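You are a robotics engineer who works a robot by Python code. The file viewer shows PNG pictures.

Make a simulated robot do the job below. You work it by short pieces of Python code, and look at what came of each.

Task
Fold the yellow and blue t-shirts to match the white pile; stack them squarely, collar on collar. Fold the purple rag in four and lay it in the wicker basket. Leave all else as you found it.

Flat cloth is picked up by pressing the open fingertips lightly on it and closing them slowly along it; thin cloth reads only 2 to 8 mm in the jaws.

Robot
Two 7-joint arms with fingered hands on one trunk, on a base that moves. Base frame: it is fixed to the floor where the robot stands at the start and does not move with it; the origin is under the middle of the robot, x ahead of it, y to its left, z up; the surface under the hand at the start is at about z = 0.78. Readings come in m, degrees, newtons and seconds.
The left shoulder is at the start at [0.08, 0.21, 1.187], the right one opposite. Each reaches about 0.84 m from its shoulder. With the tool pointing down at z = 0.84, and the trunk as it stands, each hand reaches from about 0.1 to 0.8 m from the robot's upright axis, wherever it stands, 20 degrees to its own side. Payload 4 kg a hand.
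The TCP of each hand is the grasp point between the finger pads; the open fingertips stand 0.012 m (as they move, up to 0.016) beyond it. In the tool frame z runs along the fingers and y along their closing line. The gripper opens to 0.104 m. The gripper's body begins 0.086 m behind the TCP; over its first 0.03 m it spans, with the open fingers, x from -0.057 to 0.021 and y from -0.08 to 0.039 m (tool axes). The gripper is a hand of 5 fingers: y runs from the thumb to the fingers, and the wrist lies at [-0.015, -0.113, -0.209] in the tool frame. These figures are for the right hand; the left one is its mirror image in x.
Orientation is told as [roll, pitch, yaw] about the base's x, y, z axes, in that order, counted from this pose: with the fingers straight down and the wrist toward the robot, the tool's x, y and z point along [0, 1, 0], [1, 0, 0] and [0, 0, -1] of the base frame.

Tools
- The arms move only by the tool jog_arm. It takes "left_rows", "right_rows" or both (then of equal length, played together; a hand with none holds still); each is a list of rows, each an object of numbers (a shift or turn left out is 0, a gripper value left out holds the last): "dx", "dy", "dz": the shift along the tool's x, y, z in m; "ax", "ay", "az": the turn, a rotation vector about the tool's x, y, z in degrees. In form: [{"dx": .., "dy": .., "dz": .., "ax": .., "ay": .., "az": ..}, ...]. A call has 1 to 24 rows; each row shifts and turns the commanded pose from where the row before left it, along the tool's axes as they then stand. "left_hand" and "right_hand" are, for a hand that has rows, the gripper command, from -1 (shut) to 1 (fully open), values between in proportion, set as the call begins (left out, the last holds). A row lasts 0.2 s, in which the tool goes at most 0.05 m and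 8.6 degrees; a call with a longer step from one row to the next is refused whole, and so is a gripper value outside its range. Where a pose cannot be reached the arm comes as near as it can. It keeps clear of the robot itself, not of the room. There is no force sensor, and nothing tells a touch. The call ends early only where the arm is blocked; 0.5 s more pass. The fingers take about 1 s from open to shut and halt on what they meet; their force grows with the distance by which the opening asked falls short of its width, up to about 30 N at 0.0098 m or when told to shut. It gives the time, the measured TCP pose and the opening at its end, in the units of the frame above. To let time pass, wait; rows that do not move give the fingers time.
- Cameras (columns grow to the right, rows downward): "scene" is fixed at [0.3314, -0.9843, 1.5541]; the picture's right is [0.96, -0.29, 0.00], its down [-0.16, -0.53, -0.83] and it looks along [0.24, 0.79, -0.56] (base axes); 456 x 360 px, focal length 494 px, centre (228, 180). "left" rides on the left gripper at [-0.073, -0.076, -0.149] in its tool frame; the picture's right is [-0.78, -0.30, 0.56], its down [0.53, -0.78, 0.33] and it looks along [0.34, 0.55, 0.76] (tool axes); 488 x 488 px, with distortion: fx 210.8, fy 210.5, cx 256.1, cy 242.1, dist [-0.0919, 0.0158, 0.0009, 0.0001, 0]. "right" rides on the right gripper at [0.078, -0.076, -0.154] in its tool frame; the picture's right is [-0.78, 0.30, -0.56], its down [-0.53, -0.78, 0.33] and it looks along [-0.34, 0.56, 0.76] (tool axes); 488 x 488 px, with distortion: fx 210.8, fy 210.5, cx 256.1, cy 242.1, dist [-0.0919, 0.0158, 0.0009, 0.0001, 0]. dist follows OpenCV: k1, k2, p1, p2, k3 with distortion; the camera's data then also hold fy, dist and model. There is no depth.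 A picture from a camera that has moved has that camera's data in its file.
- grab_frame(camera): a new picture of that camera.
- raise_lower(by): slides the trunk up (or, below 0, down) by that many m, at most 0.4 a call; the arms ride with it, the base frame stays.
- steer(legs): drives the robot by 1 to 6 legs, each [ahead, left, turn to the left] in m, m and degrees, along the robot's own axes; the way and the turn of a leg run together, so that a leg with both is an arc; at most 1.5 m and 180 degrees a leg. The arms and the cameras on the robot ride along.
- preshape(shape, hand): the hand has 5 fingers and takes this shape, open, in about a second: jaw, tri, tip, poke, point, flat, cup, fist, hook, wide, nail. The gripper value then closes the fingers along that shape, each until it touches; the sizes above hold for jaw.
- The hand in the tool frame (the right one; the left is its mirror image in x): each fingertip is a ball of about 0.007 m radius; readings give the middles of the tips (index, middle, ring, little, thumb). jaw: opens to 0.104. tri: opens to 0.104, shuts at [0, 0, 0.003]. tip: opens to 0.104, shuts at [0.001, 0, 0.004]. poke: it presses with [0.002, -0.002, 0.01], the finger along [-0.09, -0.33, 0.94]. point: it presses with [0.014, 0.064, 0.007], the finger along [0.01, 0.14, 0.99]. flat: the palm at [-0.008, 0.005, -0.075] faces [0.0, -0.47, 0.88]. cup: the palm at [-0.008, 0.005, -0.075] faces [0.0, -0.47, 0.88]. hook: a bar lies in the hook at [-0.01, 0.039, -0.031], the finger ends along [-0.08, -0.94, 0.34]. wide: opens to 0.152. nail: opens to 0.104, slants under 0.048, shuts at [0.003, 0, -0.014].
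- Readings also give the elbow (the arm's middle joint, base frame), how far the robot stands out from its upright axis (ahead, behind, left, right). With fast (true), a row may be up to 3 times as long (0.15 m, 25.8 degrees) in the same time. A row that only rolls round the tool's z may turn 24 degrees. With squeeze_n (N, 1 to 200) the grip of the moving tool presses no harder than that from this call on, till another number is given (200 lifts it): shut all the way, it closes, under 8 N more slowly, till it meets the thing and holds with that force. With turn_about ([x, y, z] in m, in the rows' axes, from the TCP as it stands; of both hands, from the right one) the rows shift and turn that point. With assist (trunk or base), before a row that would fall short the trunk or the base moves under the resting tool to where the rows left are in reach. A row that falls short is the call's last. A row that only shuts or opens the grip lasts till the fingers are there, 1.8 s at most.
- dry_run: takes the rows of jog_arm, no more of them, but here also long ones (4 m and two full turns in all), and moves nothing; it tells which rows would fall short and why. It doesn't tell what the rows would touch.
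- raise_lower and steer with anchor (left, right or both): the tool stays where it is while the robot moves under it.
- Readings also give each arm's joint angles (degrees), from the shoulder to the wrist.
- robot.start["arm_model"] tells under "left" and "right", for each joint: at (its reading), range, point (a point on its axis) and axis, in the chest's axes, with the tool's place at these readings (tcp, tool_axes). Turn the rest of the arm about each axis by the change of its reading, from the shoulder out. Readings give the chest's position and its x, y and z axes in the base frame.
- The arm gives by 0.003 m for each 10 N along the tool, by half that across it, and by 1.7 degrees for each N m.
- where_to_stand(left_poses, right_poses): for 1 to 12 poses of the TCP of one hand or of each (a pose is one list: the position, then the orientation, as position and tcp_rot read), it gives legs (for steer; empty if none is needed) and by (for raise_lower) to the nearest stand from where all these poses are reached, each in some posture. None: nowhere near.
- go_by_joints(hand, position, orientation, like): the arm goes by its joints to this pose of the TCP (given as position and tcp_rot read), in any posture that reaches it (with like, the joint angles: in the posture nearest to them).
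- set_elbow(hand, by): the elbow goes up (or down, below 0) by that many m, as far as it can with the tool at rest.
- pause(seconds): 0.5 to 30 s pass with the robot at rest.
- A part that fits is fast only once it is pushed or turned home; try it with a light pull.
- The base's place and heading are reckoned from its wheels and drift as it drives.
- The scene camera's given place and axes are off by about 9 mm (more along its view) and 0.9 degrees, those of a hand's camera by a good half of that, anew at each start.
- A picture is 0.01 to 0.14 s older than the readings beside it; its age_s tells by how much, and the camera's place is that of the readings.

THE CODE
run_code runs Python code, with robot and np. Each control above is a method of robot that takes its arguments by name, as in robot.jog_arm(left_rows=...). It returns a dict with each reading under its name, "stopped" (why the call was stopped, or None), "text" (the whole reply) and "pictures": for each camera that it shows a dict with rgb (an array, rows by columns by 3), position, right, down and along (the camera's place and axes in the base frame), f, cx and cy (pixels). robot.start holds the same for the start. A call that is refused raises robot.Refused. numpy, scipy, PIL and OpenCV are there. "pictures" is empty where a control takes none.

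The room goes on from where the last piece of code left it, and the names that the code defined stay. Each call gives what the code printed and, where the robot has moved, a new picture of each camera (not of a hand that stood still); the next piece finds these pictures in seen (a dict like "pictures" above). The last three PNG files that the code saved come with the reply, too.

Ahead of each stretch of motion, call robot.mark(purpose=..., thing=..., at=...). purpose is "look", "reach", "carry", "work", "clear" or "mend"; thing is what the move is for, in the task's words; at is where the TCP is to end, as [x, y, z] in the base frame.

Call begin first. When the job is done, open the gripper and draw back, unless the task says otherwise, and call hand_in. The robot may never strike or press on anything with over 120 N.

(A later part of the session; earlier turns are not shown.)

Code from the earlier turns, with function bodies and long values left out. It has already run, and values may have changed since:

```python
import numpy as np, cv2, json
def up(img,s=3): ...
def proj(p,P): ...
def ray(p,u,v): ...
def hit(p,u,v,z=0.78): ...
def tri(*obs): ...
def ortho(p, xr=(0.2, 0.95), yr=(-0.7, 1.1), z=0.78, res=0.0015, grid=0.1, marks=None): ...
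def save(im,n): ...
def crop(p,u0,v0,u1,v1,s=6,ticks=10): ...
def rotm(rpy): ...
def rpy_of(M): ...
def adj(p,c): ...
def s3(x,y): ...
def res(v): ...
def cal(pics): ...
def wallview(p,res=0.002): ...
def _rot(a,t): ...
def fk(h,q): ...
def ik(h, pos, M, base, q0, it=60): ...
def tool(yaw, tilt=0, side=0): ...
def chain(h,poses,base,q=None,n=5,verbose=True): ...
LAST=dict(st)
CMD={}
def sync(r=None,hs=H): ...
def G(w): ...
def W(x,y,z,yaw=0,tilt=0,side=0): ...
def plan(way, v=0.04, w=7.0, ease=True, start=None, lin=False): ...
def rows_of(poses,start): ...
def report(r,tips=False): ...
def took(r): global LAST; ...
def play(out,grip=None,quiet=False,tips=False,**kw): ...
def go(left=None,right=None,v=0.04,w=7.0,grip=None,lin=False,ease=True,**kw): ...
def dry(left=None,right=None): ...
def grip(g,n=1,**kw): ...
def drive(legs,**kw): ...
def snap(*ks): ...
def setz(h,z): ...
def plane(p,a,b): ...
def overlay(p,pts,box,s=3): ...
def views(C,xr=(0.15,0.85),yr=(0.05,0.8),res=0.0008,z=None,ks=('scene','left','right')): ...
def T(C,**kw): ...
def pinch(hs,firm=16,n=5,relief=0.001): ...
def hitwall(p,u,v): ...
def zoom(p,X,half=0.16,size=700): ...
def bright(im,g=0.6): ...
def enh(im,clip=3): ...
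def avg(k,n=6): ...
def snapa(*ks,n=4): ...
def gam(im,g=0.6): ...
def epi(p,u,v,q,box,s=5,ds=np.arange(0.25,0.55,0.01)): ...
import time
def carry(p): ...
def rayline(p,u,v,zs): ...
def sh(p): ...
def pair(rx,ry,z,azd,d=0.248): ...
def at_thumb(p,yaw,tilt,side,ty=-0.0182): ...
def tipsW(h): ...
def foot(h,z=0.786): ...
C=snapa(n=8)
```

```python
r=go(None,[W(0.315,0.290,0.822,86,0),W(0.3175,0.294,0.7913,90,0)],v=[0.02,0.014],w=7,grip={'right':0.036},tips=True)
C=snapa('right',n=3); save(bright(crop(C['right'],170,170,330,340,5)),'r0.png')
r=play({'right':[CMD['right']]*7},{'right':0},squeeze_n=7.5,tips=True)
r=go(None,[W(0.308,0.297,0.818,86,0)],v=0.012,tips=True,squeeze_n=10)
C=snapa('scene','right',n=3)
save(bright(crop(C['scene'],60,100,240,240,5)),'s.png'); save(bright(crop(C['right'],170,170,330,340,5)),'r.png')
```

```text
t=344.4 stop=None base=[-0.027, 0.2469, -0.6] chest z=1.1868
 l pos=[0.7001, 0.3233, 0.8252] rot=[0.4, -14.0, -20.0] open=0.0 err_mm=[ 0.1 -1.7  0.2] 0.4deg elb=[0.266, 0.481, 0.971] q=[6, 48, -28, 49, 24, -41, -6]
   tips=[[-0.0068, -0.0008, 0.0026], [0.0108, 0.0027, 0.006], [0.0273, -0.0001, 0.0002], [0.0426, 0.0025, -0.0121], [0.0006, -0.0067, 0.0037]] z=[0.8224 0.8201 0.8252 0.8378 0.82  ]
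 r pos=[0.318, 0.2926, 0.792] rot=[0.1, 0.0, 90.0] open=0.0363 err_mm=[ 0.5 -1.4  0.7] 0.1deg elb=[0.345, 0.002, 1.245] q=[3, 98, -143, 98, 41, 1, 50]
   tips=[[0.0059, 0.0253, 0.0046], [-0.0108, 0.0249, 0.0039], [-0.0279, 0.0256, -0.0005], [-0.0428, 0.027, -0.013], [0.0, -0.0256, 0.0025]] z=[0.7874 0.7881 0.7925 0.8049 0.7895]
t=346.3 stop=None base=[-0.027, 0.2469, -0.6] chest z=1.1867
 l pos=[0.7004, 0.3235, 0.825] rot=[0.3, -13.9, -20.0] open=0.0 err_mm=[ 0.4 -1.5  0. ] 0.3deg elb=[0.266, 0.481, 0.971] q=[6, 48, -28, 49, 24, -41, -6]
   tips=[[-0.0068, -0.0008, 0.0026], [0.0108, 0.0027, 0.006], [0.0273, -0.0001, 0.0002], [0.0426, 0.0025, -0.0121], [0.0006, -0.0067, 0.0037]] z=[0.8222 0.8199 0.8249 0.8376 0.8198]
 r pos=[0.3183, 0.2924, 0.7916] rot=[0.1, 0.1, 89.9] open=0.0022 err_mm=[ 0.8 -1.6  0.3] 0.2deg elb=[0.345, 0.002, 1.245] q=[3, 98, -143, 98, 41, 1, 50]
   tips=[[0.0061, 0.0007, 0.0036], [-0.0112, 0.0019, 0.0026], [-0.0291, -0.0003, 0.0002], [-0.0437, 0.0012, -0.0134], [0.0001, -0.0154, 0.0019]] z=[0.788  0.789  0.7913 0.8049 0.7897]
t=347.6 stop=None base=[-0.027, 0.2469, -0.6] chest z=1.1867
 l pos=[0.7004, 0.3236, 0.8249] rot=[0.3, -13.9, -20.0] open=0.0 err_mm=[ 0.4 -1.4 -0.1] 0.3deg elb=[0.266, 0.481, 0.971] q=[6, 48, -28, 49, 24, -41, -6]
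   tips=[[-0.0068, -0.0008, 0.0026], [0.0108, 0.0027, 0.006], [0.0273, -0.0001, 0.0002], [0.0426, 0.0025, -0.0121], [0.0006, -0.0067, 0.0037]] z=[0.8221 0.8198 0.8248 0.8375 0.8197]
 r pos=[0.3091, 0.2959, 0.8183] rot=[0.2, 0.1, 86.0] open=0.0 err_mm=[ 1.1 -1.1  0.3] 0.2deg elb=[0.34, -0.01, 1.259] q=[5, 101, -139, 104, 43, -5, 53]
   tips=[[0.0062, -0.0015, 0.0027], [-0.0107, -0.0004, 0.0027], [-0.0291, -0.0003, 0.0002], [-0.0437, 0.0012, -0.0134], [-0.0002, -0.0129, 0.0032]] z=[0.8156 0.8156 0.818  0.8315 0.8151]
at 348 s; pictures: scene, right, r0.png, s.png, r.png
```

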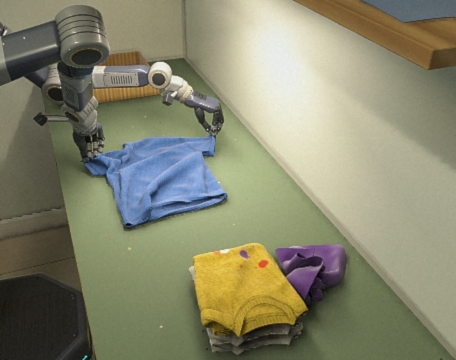

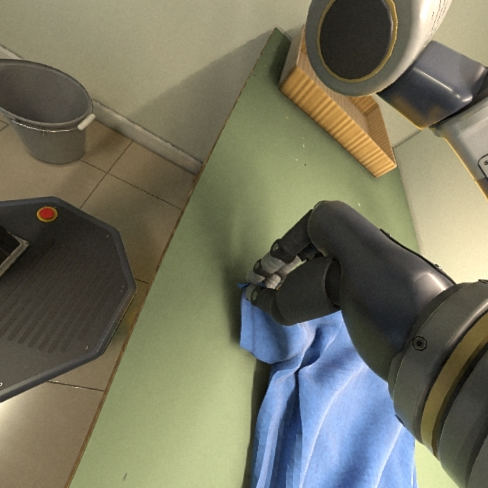

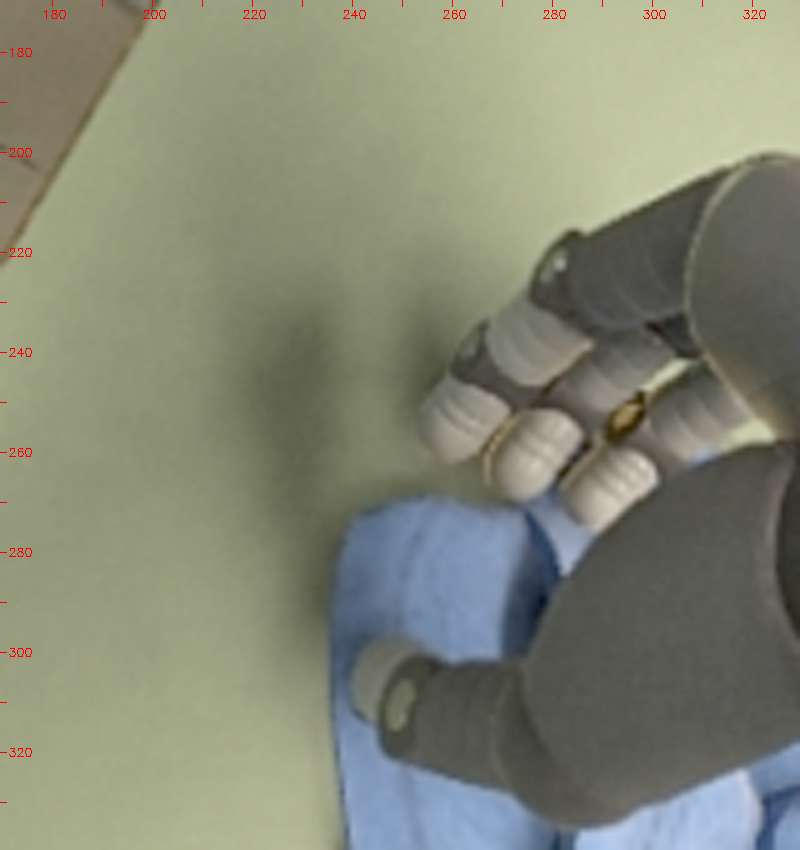

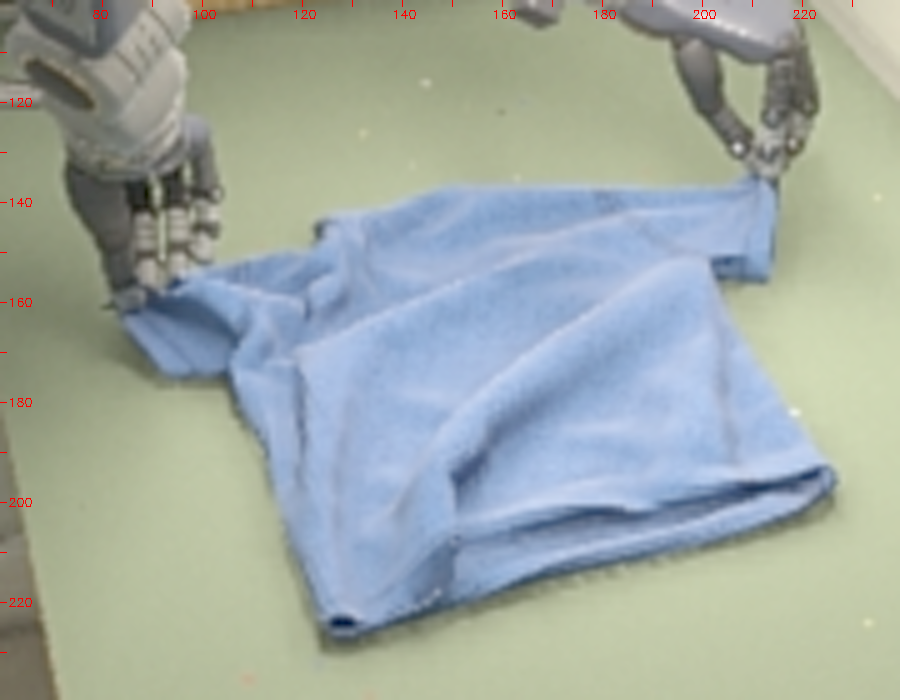

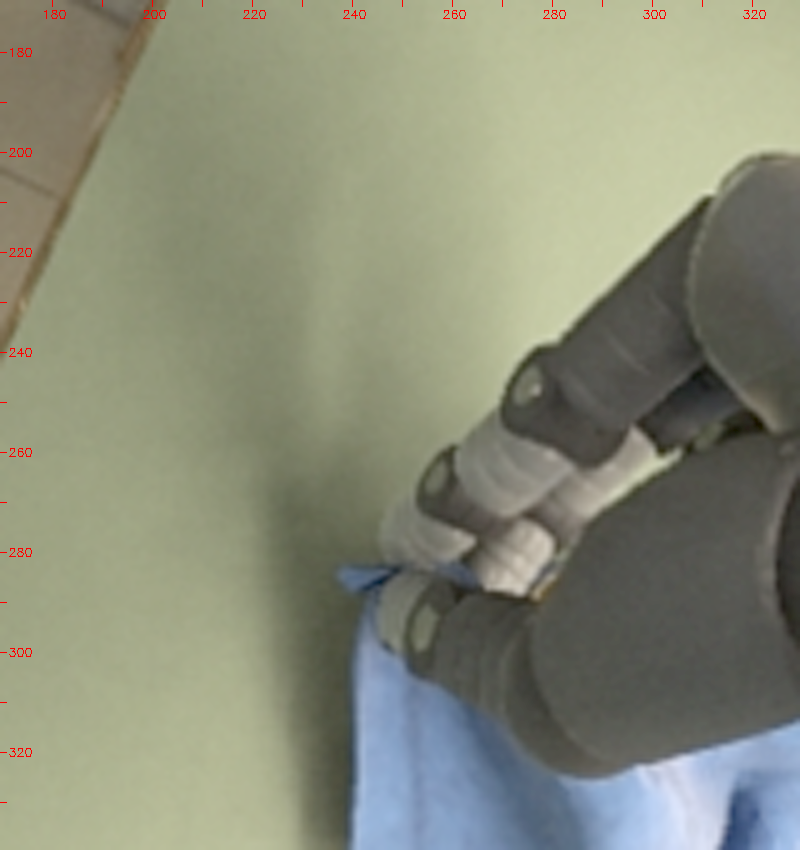

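```python
robot.mark(purpose='work',thing='blue t-shirt, spread by the cuffs',at=[0.265,0.30,0.91])
r=go([W(0.715,0.32,0.87,-18,18),W(0.735,0.315,0.91,-16,24)],[W(0.285,0.30,0.87,80,0),W(0.268,0.30,0.91,76,2)],v=0.016,w=6,tips=True)
time.sleep(0.5)
C=snapa(n=4)
save(bright(crop(C['scene'],40,80,260,240,4)),'s.png'); save(bright(crop(C['right'],150,150,488,488,3)),'r.png'); save(bright(crop(C['left'],200,170,488,488,3)),'l.png')
```

```text
t=349.8 stop=None base=[-0.027, 0.2469, -0.6] chest z=1.1882
 l pos=[0.7356, 0.3134, 0.9098] rot=[-0.2, -23.7, -16.1] open=0.0 err_mm=[ 0.6 -1.6 -0.2] 0.4deg elb=[0.28, 0.478, 0.987] q=[4, 51, -27, 52, 19, -39, 3]
   tips=[[-0.0068, -0.0008, 0.0026], [0.0108, 0.0027, 0.006], [0.0273, -0.0001, 0.0002], [0.0426, 0.0025, -0.0121], [0.0006, -0.0067, 0.0037]] z=[0.9071 0.9054 0.9095 0.9217 0.9037]
 r pos=[0.2689, 0.2993, 0.91] rot=[-0.1, -2.0, 76.0] open=0.0 err_mm=[ 0.9 -0.7 -0. ] 0.1deg elb=[0.318, -0.05, 1.299] q=[13, 110, -123, 122, 45, -23, 64]
   tips=[[0.0062, -0.0015, 0.0027], [-0.0111, -0.0003, 0.0044], [-0.0291, -0.0003, 0.0002], [-0.0437, 0.0012, -0.0134], [-0.0002, -0.0129, 0.0032]] z=[0.9072 0.9056 0.9098 0.9235 0.9064]
at 351 s; pictures: scene, right, left, s.png, r.png, l.png
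```

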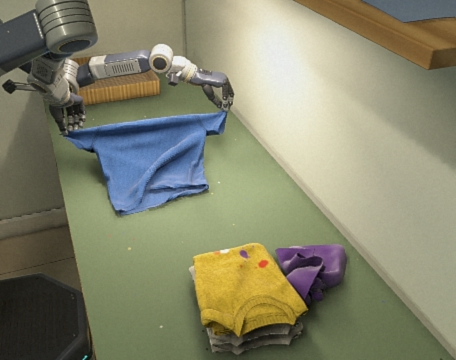

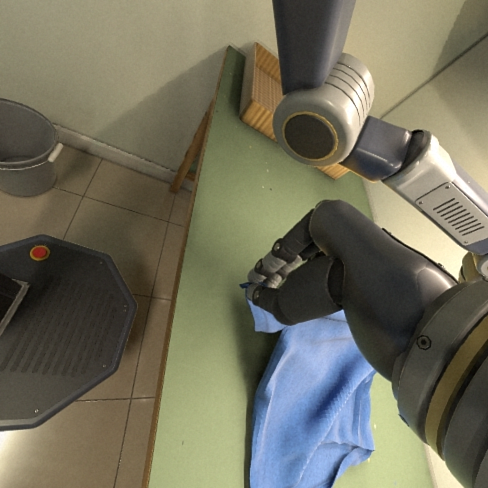

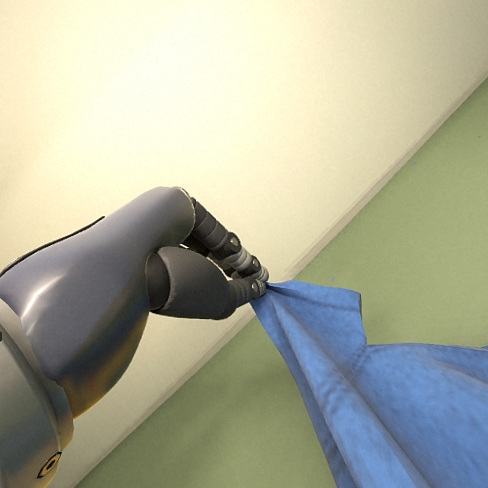

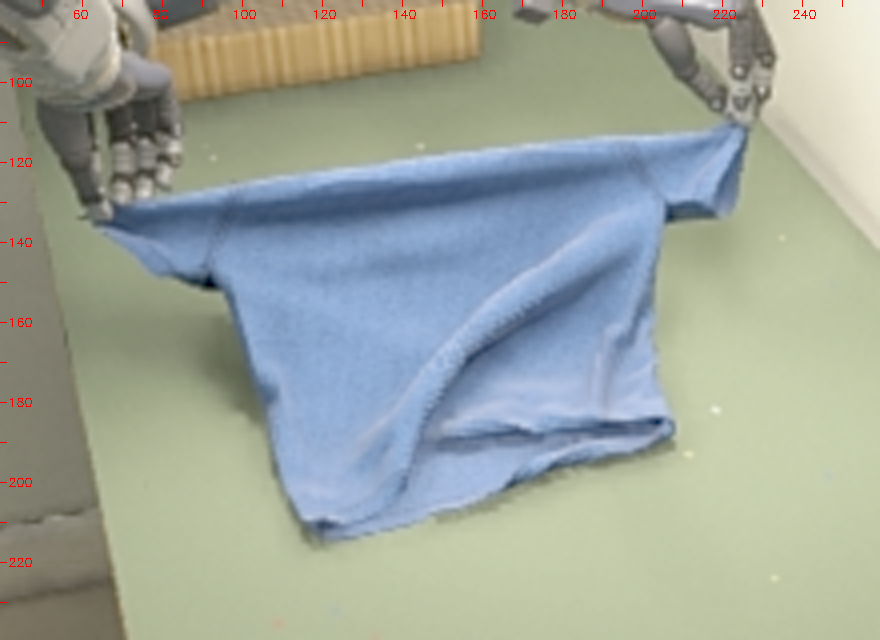

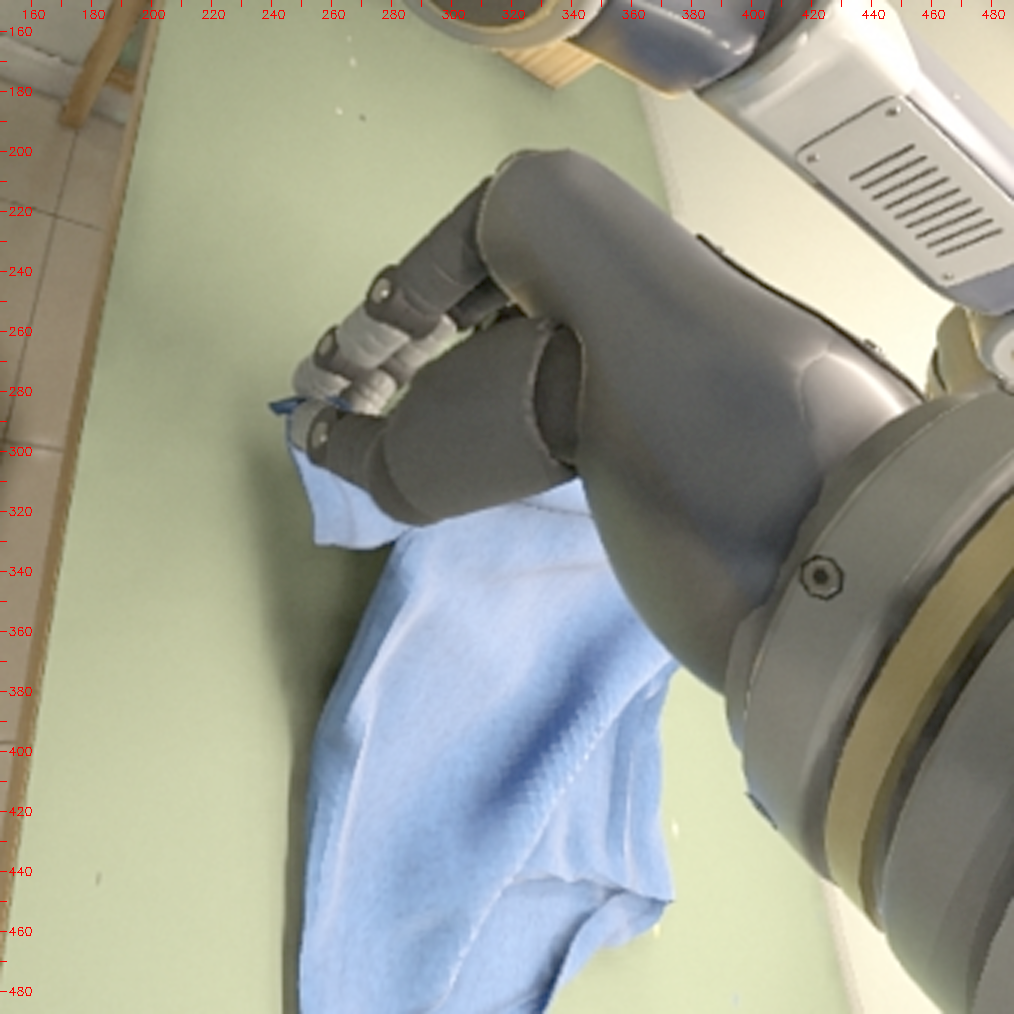

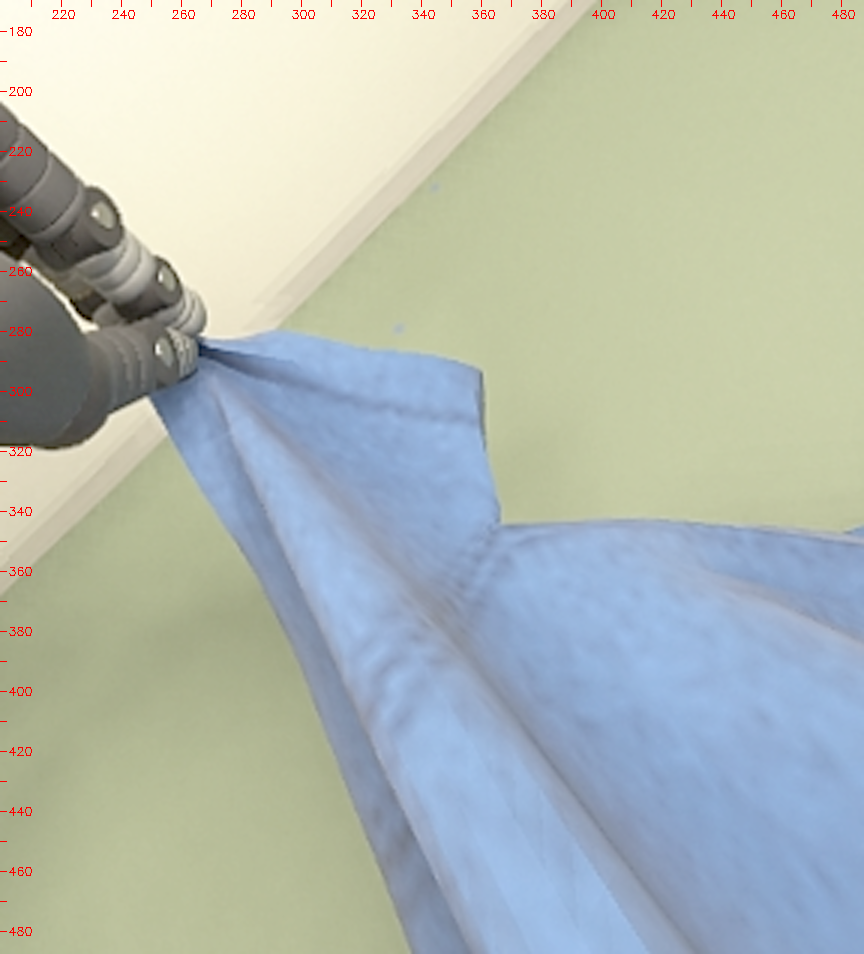

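```python
b3=(-0.027,0.2469,-0.6,1.187)
Lu=[(0.735,0.27,1.02,-18,28,0),(0.735,0.20,1.12,-20,32,0),(0.735,0.17,1.185,-20,35,0)]
Ru=[(0.268,0.26,1.02,76,12,3),(0.268,0.19,1.12,78,24,6),(0.268,0.165,1.185,80,32,8)]
chain('right',[(0.268,0.30,0.91,76,2,0)]+Ru,b3,np.array(LAST['right_joint angles'])); chain('left',[(0.735,0.315,0.91,-16,24,0)]+Lu,b3,np.array(LAST['left_joint angles']))
dry([W(*p) for p in Lu],[W(*p) for p in Ru])
```

```text
r [ 0.27  0.3   0.91 76.    2.    0.  ] err 0.000 [  14.  110. -123.  122.   46.  -22.   64.] elb [ 0.32 -0.05  1.3 ] wr [0.25 0.18 1.12]
r [ 0.27  0.26  1.02 76.   12.    3.  ] err 0.000 [  45.  117. -100.  131.  105.  -17.    5.] elb [ 0.23 -0.17  1.33] wr [0.26 0.1  1.2 ]
r [ 0.27  0.19  1.12 78.   24.    6.  ] err 0.000 [ 73.  92. -70. 128. 135. -50. -28.] elb [ 0.12 -0.26  1.19] wr [ 0.26 -0.    1.26]
r [ 0.27  0.16  1.18 80.   32.    8.  ] err 0.000 [ 75.  87. -59. 121. 147. -61. -32.] elb [ 0.11 -0.26  1.16] wr [ 0.28 -0.04  1.3 ]
l [  0.74   0.32   0.91 -16.    24.     0.  ] err 0.000 [  4.  51. -27.  52.  19. -39.   3.] elb [0.28 0.48 0.99] wr [0.56 0.38 1.06]
l [  0.74   0.27   1.02 -18.    28.     0.  ] err 0.000 [  0.  59. -26.  58.  17. -48.   8.] elb [0.31 0.46 1.02] wr [0.55 0.35 1.15]
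l [  0.74   0.2    1.12 -20.    32.     0.  ] err 0.000 [ -7.  71. -26.  53.  15. -52.  13.] elb [0.34 0.43 1.08] wr [0.55 0.28 1.24]
l [  0.74   0.17   1.18 -20.    35.     0.  ] err 0.000 [-11.  79. -26.  48.  13. -52.  16.] elb [0.35 0.4  1.12] wr [0.54 0.26 1.29]
every row is in reach
left fingertips at the last pose, as now bent (base frame): [[0.733, 0.161, 1.182], [0.744, 0.177, 1.182], [0.744, 0.194, 1.185], [0.744, 0.21, 1.196], [0.732, 0.171, 1.178]]
right fingertips at the last pose, as now bent (base frame): [[0.262, 0.166, 1.182], [0.279, 0.165, 1.18], [0.296, 0.162, 1.182], [0.312, 0.154, 1.191], [0.266, 0.155, 1.175]]
at 351 s; pictures: scene
```

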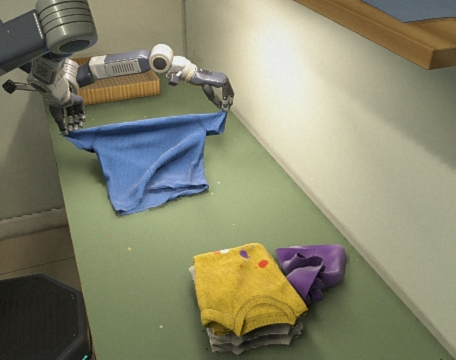

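```python
robot.mark(purpose='work',thing='blue t-shirt, hang it out by the cuffs',at=[0.268,0.165,1.185])
r=go([W(*p) for p in Lu],[W(*p) for p in Ru],v=0.024,w=5,tips=True,squeeze_n=12)
time.sleep(1.0)
C=snapa(n=4)
save(bright(crop(C['scene'],20,0,280,220,4)),'s.png')
```

```text
t=356.7 stop=None base=[-0.027, 0.2469, -0.6] chest z=1.1869
 l pos=[0.7352, 0.1682, 1.1848] rot=[0.1, -35.0, -20.2] open=0.0 err_mm=[ 0.2 -1.8 -0.2] 0.2deg elb=[0.345, 0.405, 1.114] q=[-11, 79, -26, 49, 13, -53, 16]
   tips=[[-0.0048, 0.0016, 0.0031], [0.0114, 0.0039, 0.0063], [0.0273, -0.0001, 0.0002], [0.0426, 0.0025, -0.0121], [0.0025, -0.0074, 0.0028]] z=[1.1832 1.1819 1.1846 1.1962 1.1783]
 r pos=[0.2684, 0.1649, 1.1844] rot=[8.0, -31.9, 79.9] open=0.0 err_mm=[ 0.4 -0.1 -0.6] 0.1deg elb=[0.171, -0.219, 1.077] q=[61, 71, -44, 121, 128, -75, -14]
   tips=[[0.0055, 0.0003, 0.0046], [-0.0117, 0.0007, 0.0039], [-0.0291, -0.0003, 0.0002], [-0.0437, 0.0012, -0.0134], [-0.0006, -0.0118, 0.0024]] z=[1.1813 1.1801 1.1806 1.1911 1.1761]
at 366 s; pictures: scene, right, left, s.png
```

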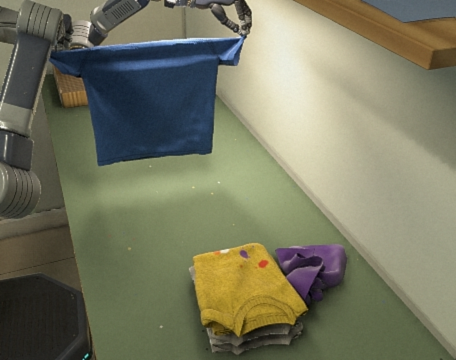

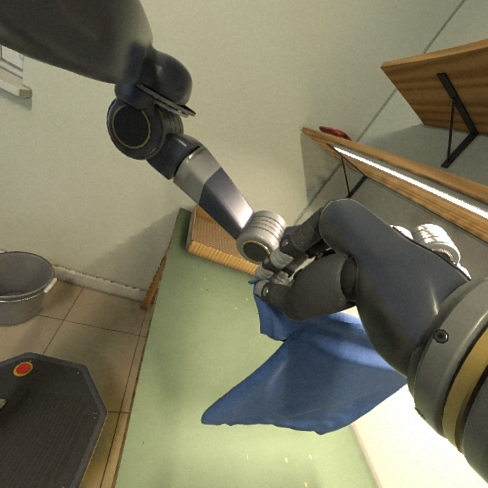

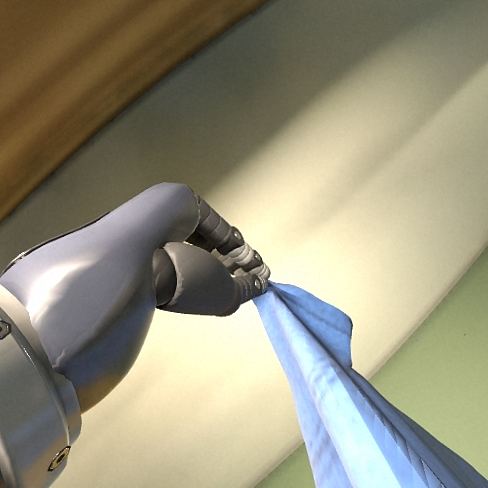

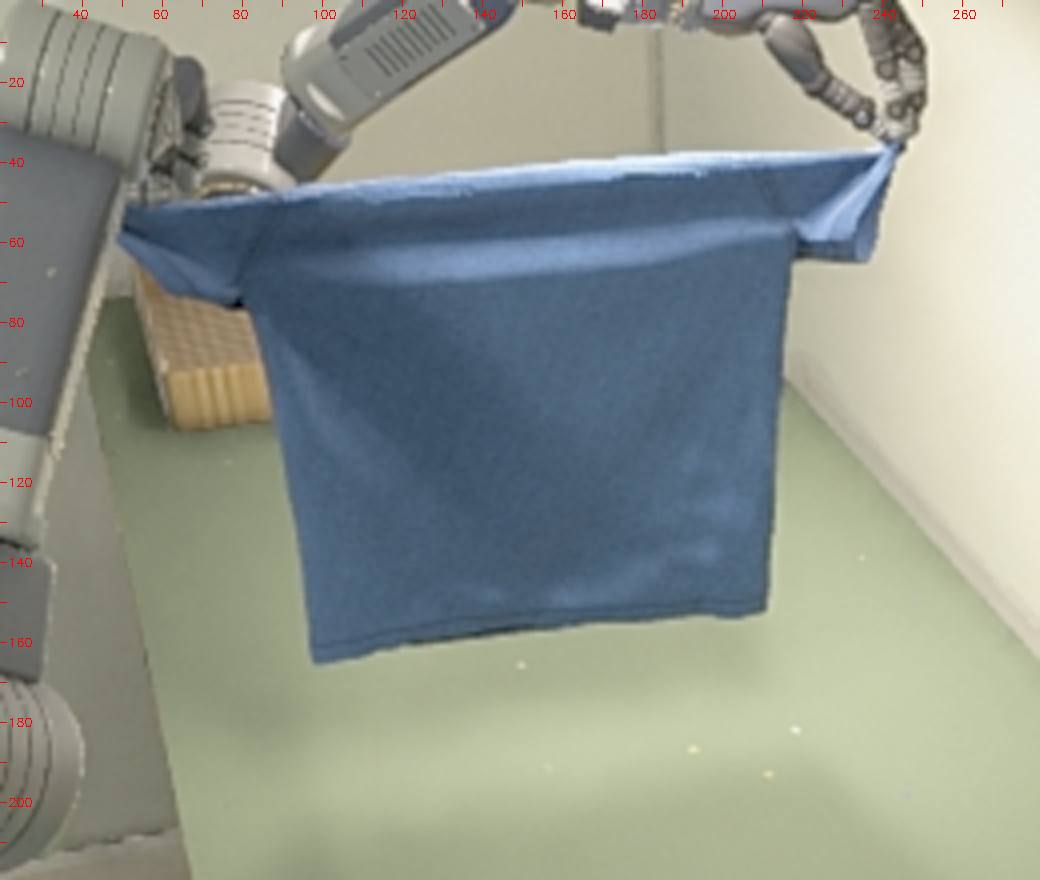

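```python
C=snapa(n=6)
print(T(C,s=(98,165),r=(203,421)),T(C,s=(211,153),r=(320,433)))
print('underarm near',T(C,s=(82,76),r=(285,340)))
save(enh(bright(crop(C['left'],240,260,488,488,4)),2),'l.png'); save(enh(bright(crop(C['right'],190,260,420,450,4)),2),'r.png')
```

```text
(array([0.3395, 0.147 , 0.8756]), [0.0059, 0.0059]) (array([0.6346, 0.1432, 0.8616]), [0.0022, 0.0022])
underarm near (array([0.3319, 0.1506, 1.1188]), [0.0052, 0.0052])
at 377 s; pictures: l.png, r.png
```

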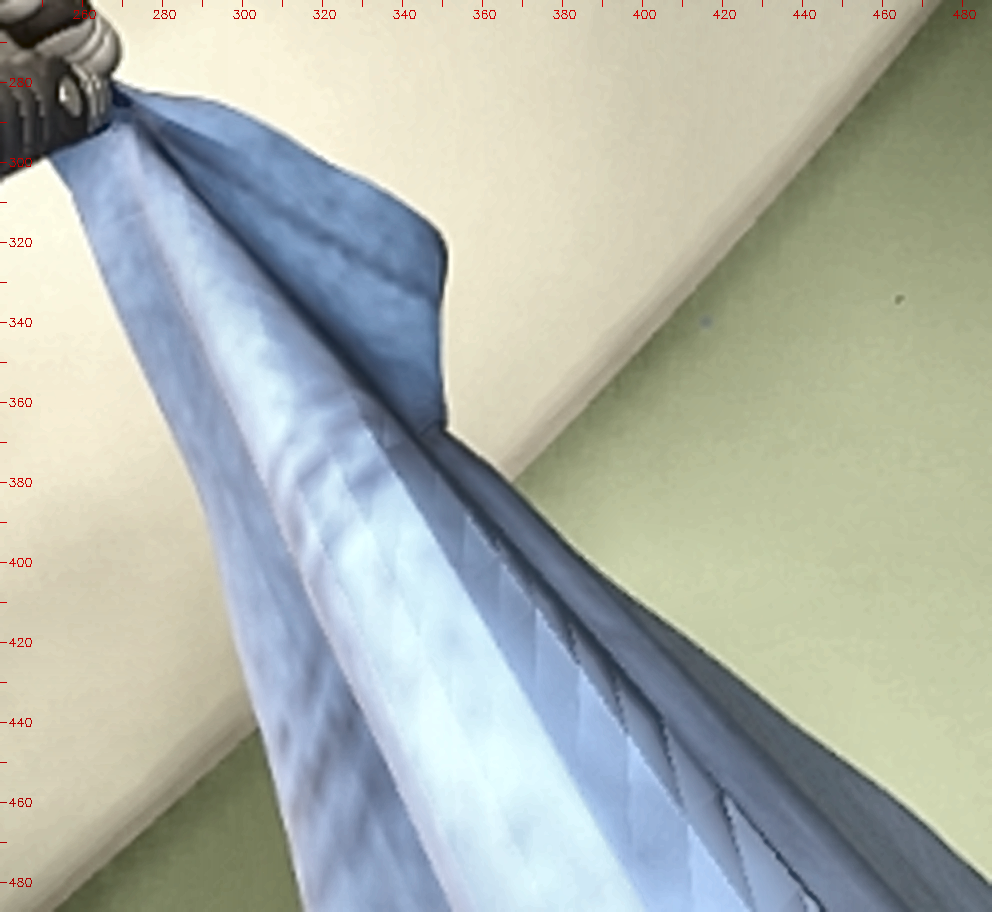

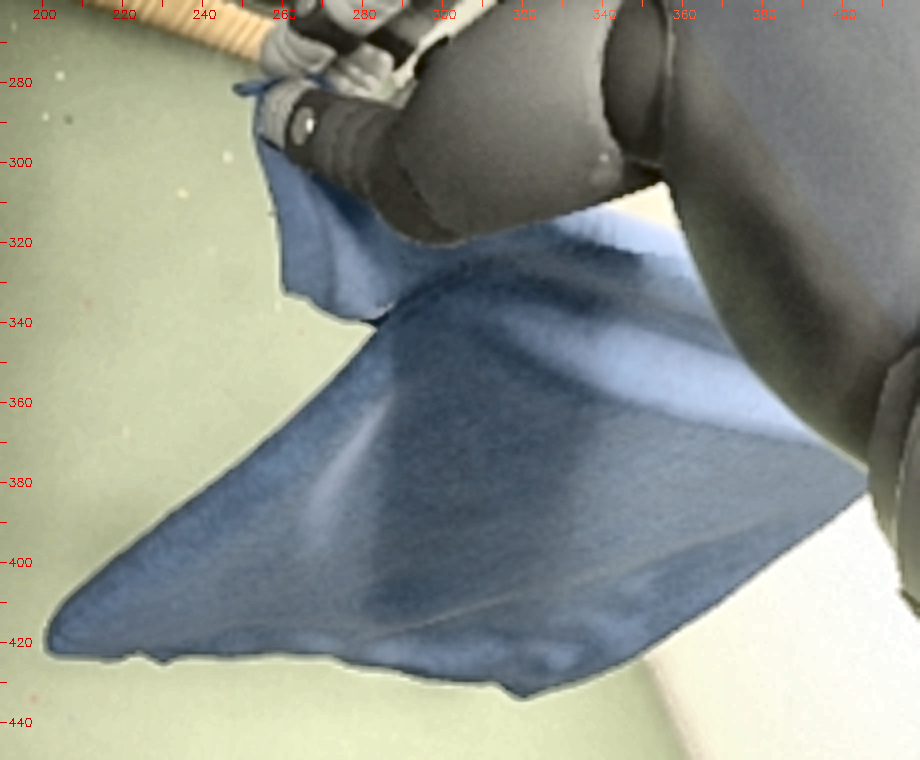

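```python
robot.mark(purpose='carry',thing='blue t-shirt, lay it flat face down',at=[0.262,0.42,0.88])
ys=[0.115,0.125,0.20,0.30,0.385,0.43]; zs=[1.15,1.105,1.03,0.945,0.895,0.885]
Ld=[(0.732,y,z,yw,t,0) for y,z,yw,t in zip(ys,zs,[-22,-24,-26,-28,-30,-32],[35,33,30,27,25,25])]
Rd=[(0.264,y-0.003,z,yw,t,s) for y,z,yw,t,s in zip(ys,zs,[80,80,78,76,76,78],[30,26,18,10,6,6],[8,6,4,2,0,0])]
dry([W(*p) for p in Ld],[W(*p) for p in Rd])
r=go([W(*p) for p in Ld],[W(*p) for p in Rd],v=0.028,w=6,tips=True)
time.sleep(0.5)
C=snapa(n=4)
save(bright(crop(C['scene'],20,60,280,240,4)),'s.png'); save(bright(crop(C['left'],200,200,488,488,3)),'l.png')
```

```text
every row is in reach
left fingertips at the last pose, as now bent (base frame): [[0.732, 0.424, 0.883], [0.743, 0.435, 0.881], [0.747, 0.452, 0.885], [0.752, 0.466, 0.897], [0.729, 0.433, 0.879]]
right fingertips at the last pose, as now bent (base frame): [[0.259, 0.429, 0.881], [0.275, 0.425, 0.881], [0.292, 0.421, 0.885], [0.306, 0.417, 0.898], [0.262, 0.415, 0.882]]
t=381.7 stop=None base=[-0.027, 0.2469, -0.6] chest z=1.1879
 l pos=[0.732, 0.429, 0.8853] rot=[0.0, -25.1, -32.0] open=0.0 err_mm=[ 0.  -1.   0.3] 0.1deg elb=[0.276, 0.535, 0.997] q=[19, 54, -24, 41, 64, -45, -54]
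   tips=[[-0.0048, 0.0016, 0.0031], [0.0114, 0.0039, 0.0063], [0.0273, -0.0001, 0.0002], [0.0426, 0.0025, -0.0121], [0.0025, -0.0074, 0.0028]] z=[0.8832 0.8812 0.8851 0.8973 0.8796]
 r pos=[0.2641, 0.4267, 0.884] rot=[0.0, -6.1, 77.9] open=0.0 err_mm=[ 0.1 -0.3 -1. ] 0.1deg elb=[0.28, 0.005, 0.995] q=[2, 50, -82, 104, 40, -63, 17]
   tips=[[0.0055, 0.0003, 0.0046], [-0.0117, 0.0007, 0.0039], [-0.0291, -0.0003, 0.0002], [-0.0437, 0.0012, -0.0134], [-0.0005, -0.0108, 0.0023]] z=[0.8795 0.8802 0.8838 0.8975 0.8806]
at 390 s; pictures: scene, right, left, s.png, l.png
```

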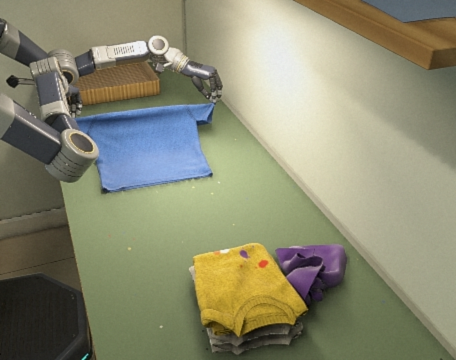

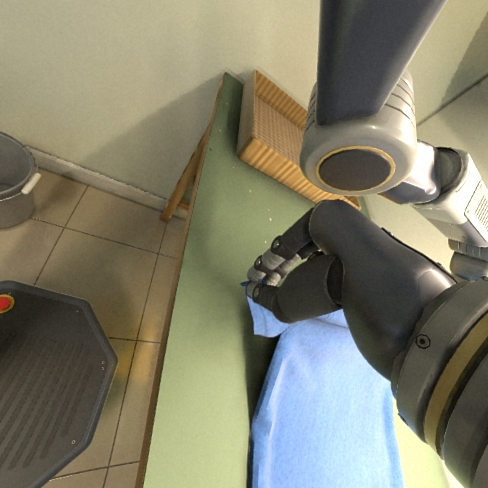

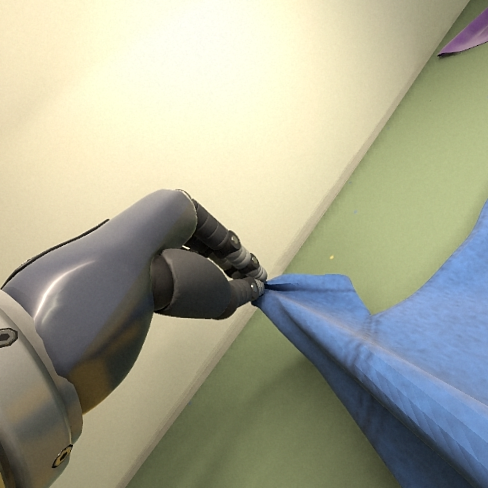

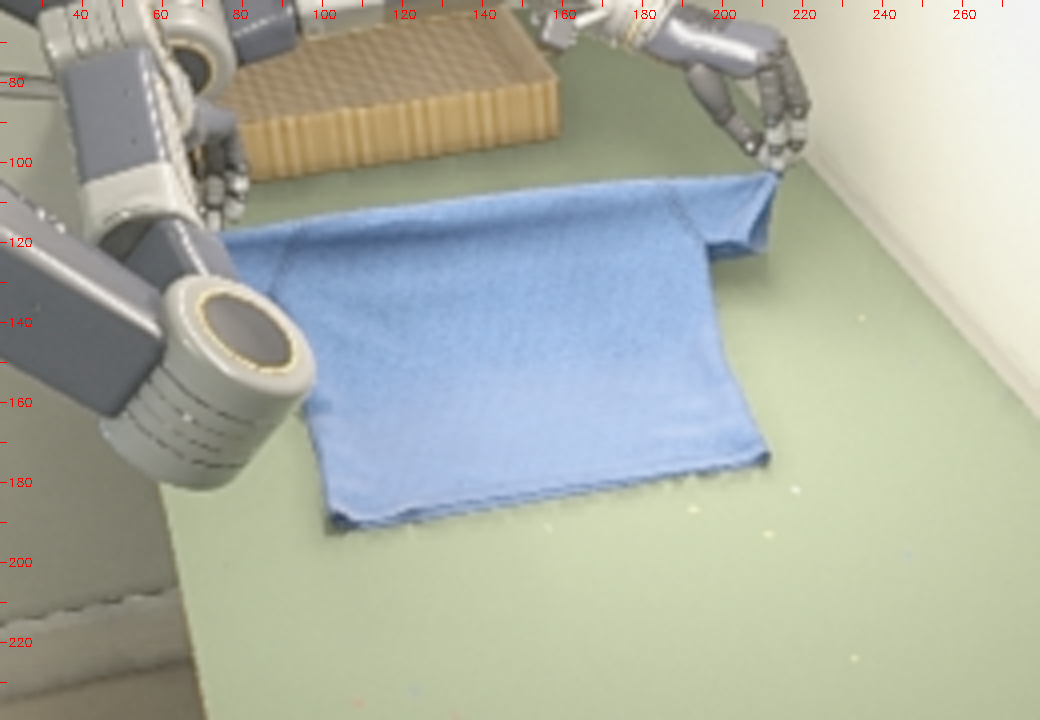

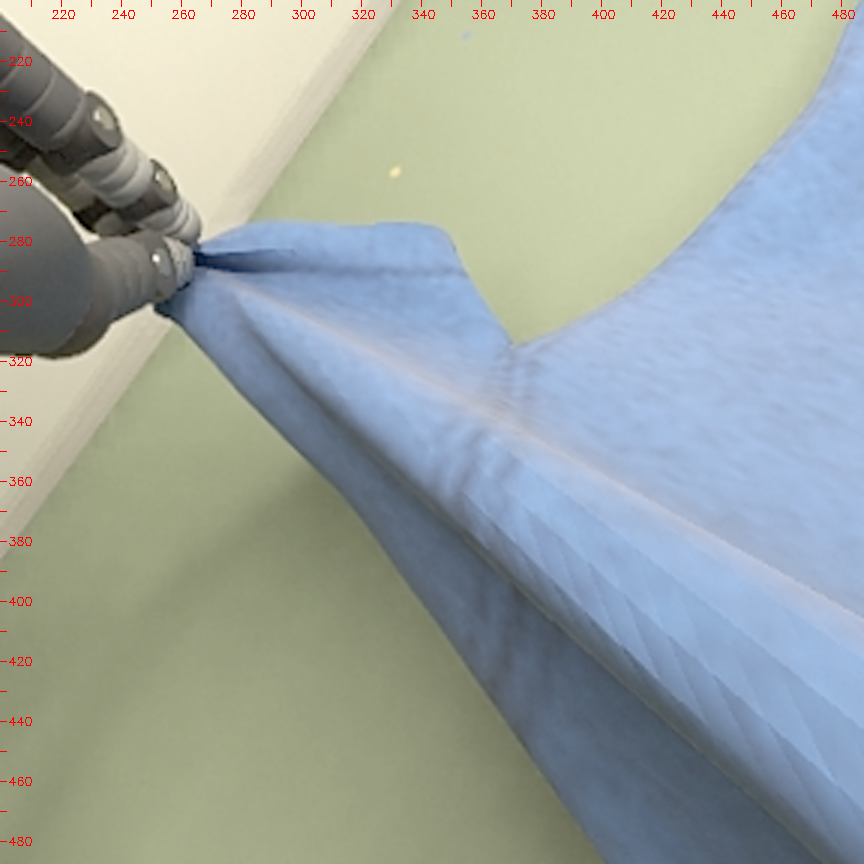

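```python
p=C['left']; print(p['position'])
for uv in [(366,446),(400,487),(352,365)]:
    print(uv,[hit(p,*uv,z).round(3).tolist() for z in (0.785,0.80,0.82,0.84,0.86,0.875)])
print(T(C,l=(370,314),s=(196,120)),T(C,l=(350,365),s=(186,104)))
print(hit(C['scene'],103,191,0.784).round(3),hit(C['scene'],212,175,0.784).round(3))
```

```text
[0.5817075  0.4298877  0.98306957]
(366, 446) [[0.636, 0.468, 0.785], [0.632, 0.465, 0.8], [0.626, 0.461, 0.82], [0.621, 0.458, 0.84], [0.615, 0.454, 0.86], [0.611, 0.451, 0.875]]
(400, 487) [[0.612, 0.469, 0.785], [0.609, 0.466, 0.8], [0.606, 0.462, 0.82], [0.603, 0.458, 0.84], [0.6, 0.454, 0.86], [0.598, 0.451, 0.875]]
(352, 365) [[0.676, 0.431, 0.785], [0.669, 0.431, 0.8], [0.659, 0.431, 0.82], [0.65, 0.43, 0.84], [0.64, 0.43, 0.86], [0.633, 0.43, 0.875]]
(array([0.6566, 0.3961, 0.8389]), [0.0026, 0.0026]) (array([0.6311, 0.4309, 0.8803]), [0.0002, 0.0002])
[0.337 0.155 0.784] [0.641 0.154 0.784]
at 390 s; pictures: none, as the robot has not moved
```

```python
ys=[0.41,0.382,0.358,0.348]; zs=[0.882,0.855,0.82,0.801]
r=go([W(0.732,y+0.002,z,-30,25) for y,z in zip(ys,zs)],[W(0.264,y,z,78,4) for y,z in zip(ys,zs)],v=0.015,w=6,tips=True)
C=snapa(n=3)
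save(bright(crop(C['scene'],20,60,280,240,4)),'s.png'); save(bright(crop(C['left'],200,200,488,488,3)),'l.png')
```

```text
t=396.6 stop=None base=[-0.027, 0.2469, -0.6] chest z=1.1871
 l pos=[0.7324, 0.3487, 0.8007] rot=[-0.1, -24.9, -30.0] open=0.0 err_mm=[ 0.4 -1.3 -0.3] 0.1deg elb=[0.275, 0.487, 0.982] q=[7, 50, -22, 30, 68, -29, -59]
   tips=[[-0.0048, 0.0016, 0.0031], [0.0114, 0.0039, 0.0063], [0.0273, -0.0001, 0.0002], [0.0426, 0.0025, -0.0121], [0.0025, -0.0074, 0.0028]] z=[0.7986 0.7966 0.8004 0.8127 0.795 ]
 r pos=[0.2646, 0.3471, 0.7999] rot=[-0.1, -4.0, 78.0] open=0.0 err_mm=[ 0.6 -0.9 -1.1] 0.1deg elb=[0.22, -0.078, 0.965] q=[28, 41, -103, 106, 37, -53, 5]
   tips=[[0.0055, 0.0003, 0.0046], [-0.0117, 0.0007, 0.0039], [-0.0291, -0.0003, 0.0002], [-0.0437, 0.0012, -0.0134], [-0.0005, -0.0108, 0.0023]] z=[0.7953 0.7961 0.7997 0.8134 0.7969]
at 400 s; pictures: scene, right, left, s.png, l.png
```

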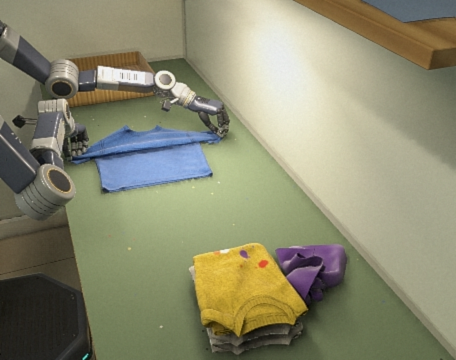

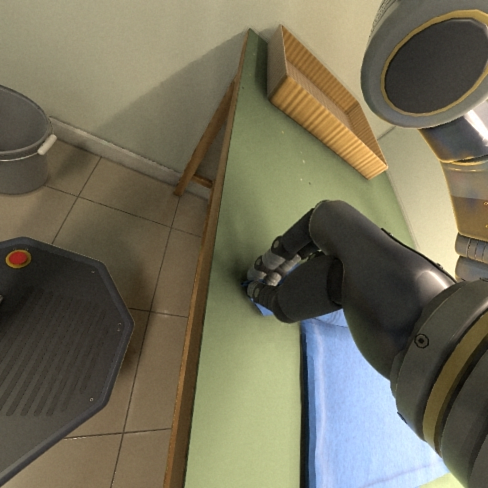

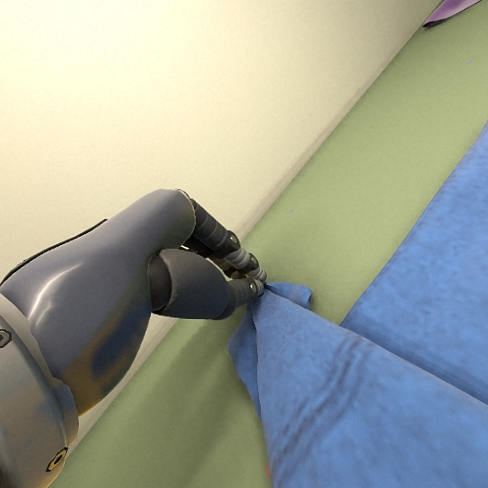

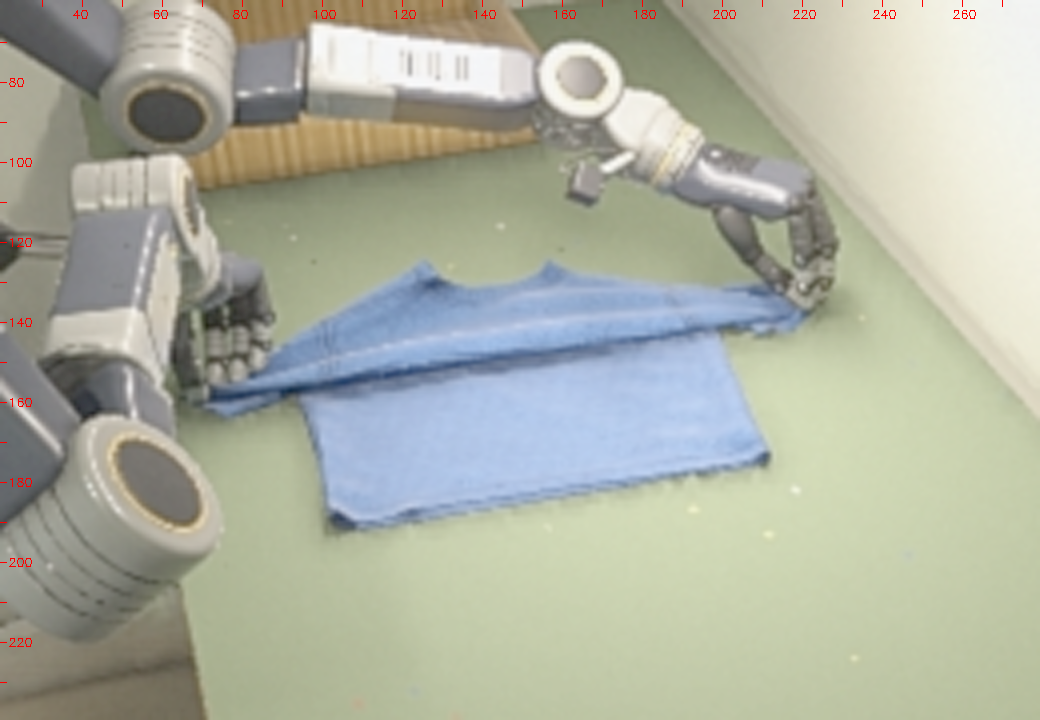

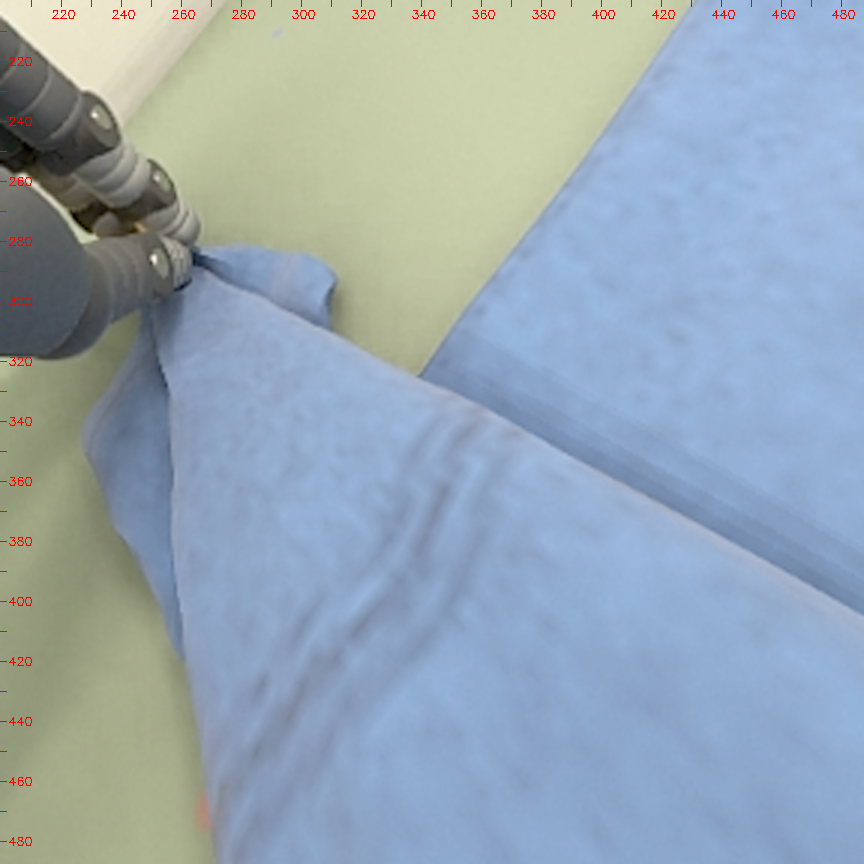

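```python
robot.mark(purpose='work',thing='blue t-shirt, draw it flat',at=[0.262,0.465,0.80])
r=go([W(0.731,0.41,0.801,-27,25)],[W(0.263,0.408,0.801,79,4)],v=0.012,w=6,quiet=True)
C=snapa('scene',n=3); save(bright(crop(C['scene'],40,90,260,210,4)),'s0.png')
```

```text
at 402 s; pictures: scene, right, left, s0.png
```

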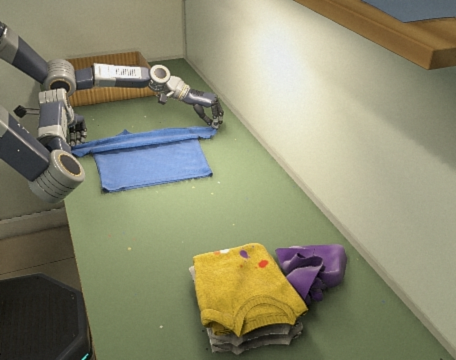

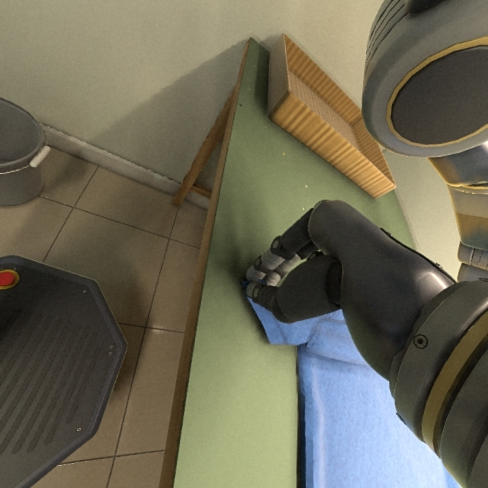

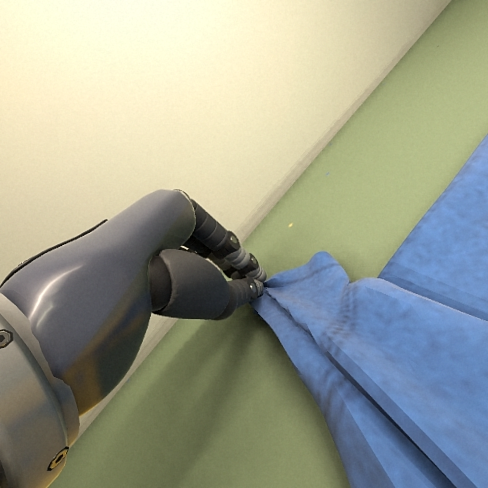

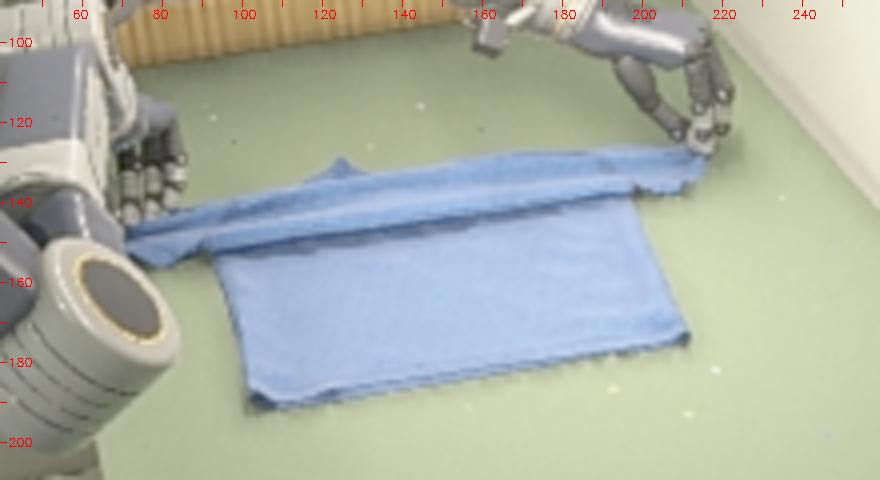

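```python
robot.mark(purpose='mend',thing='blue t-shirt, lay the shoulders flat again',at=[0.264,0.34,0.80])
r=go([W(0.732,0.375,0.808,-29,25),W(0.732,0.342,0.801,-30,25)],[W(0.264,0.373,0.808,78,4),W(0.264,0.34,0.801,78,4)],v=0.014,w=6,quiet=True)
C=snapa(n=3); save(bright(crop(C['scene'],40,90,260,210,4)),'s0.png')
```

```text
at 405 s; pictures: scene, right, left, s0.png
```

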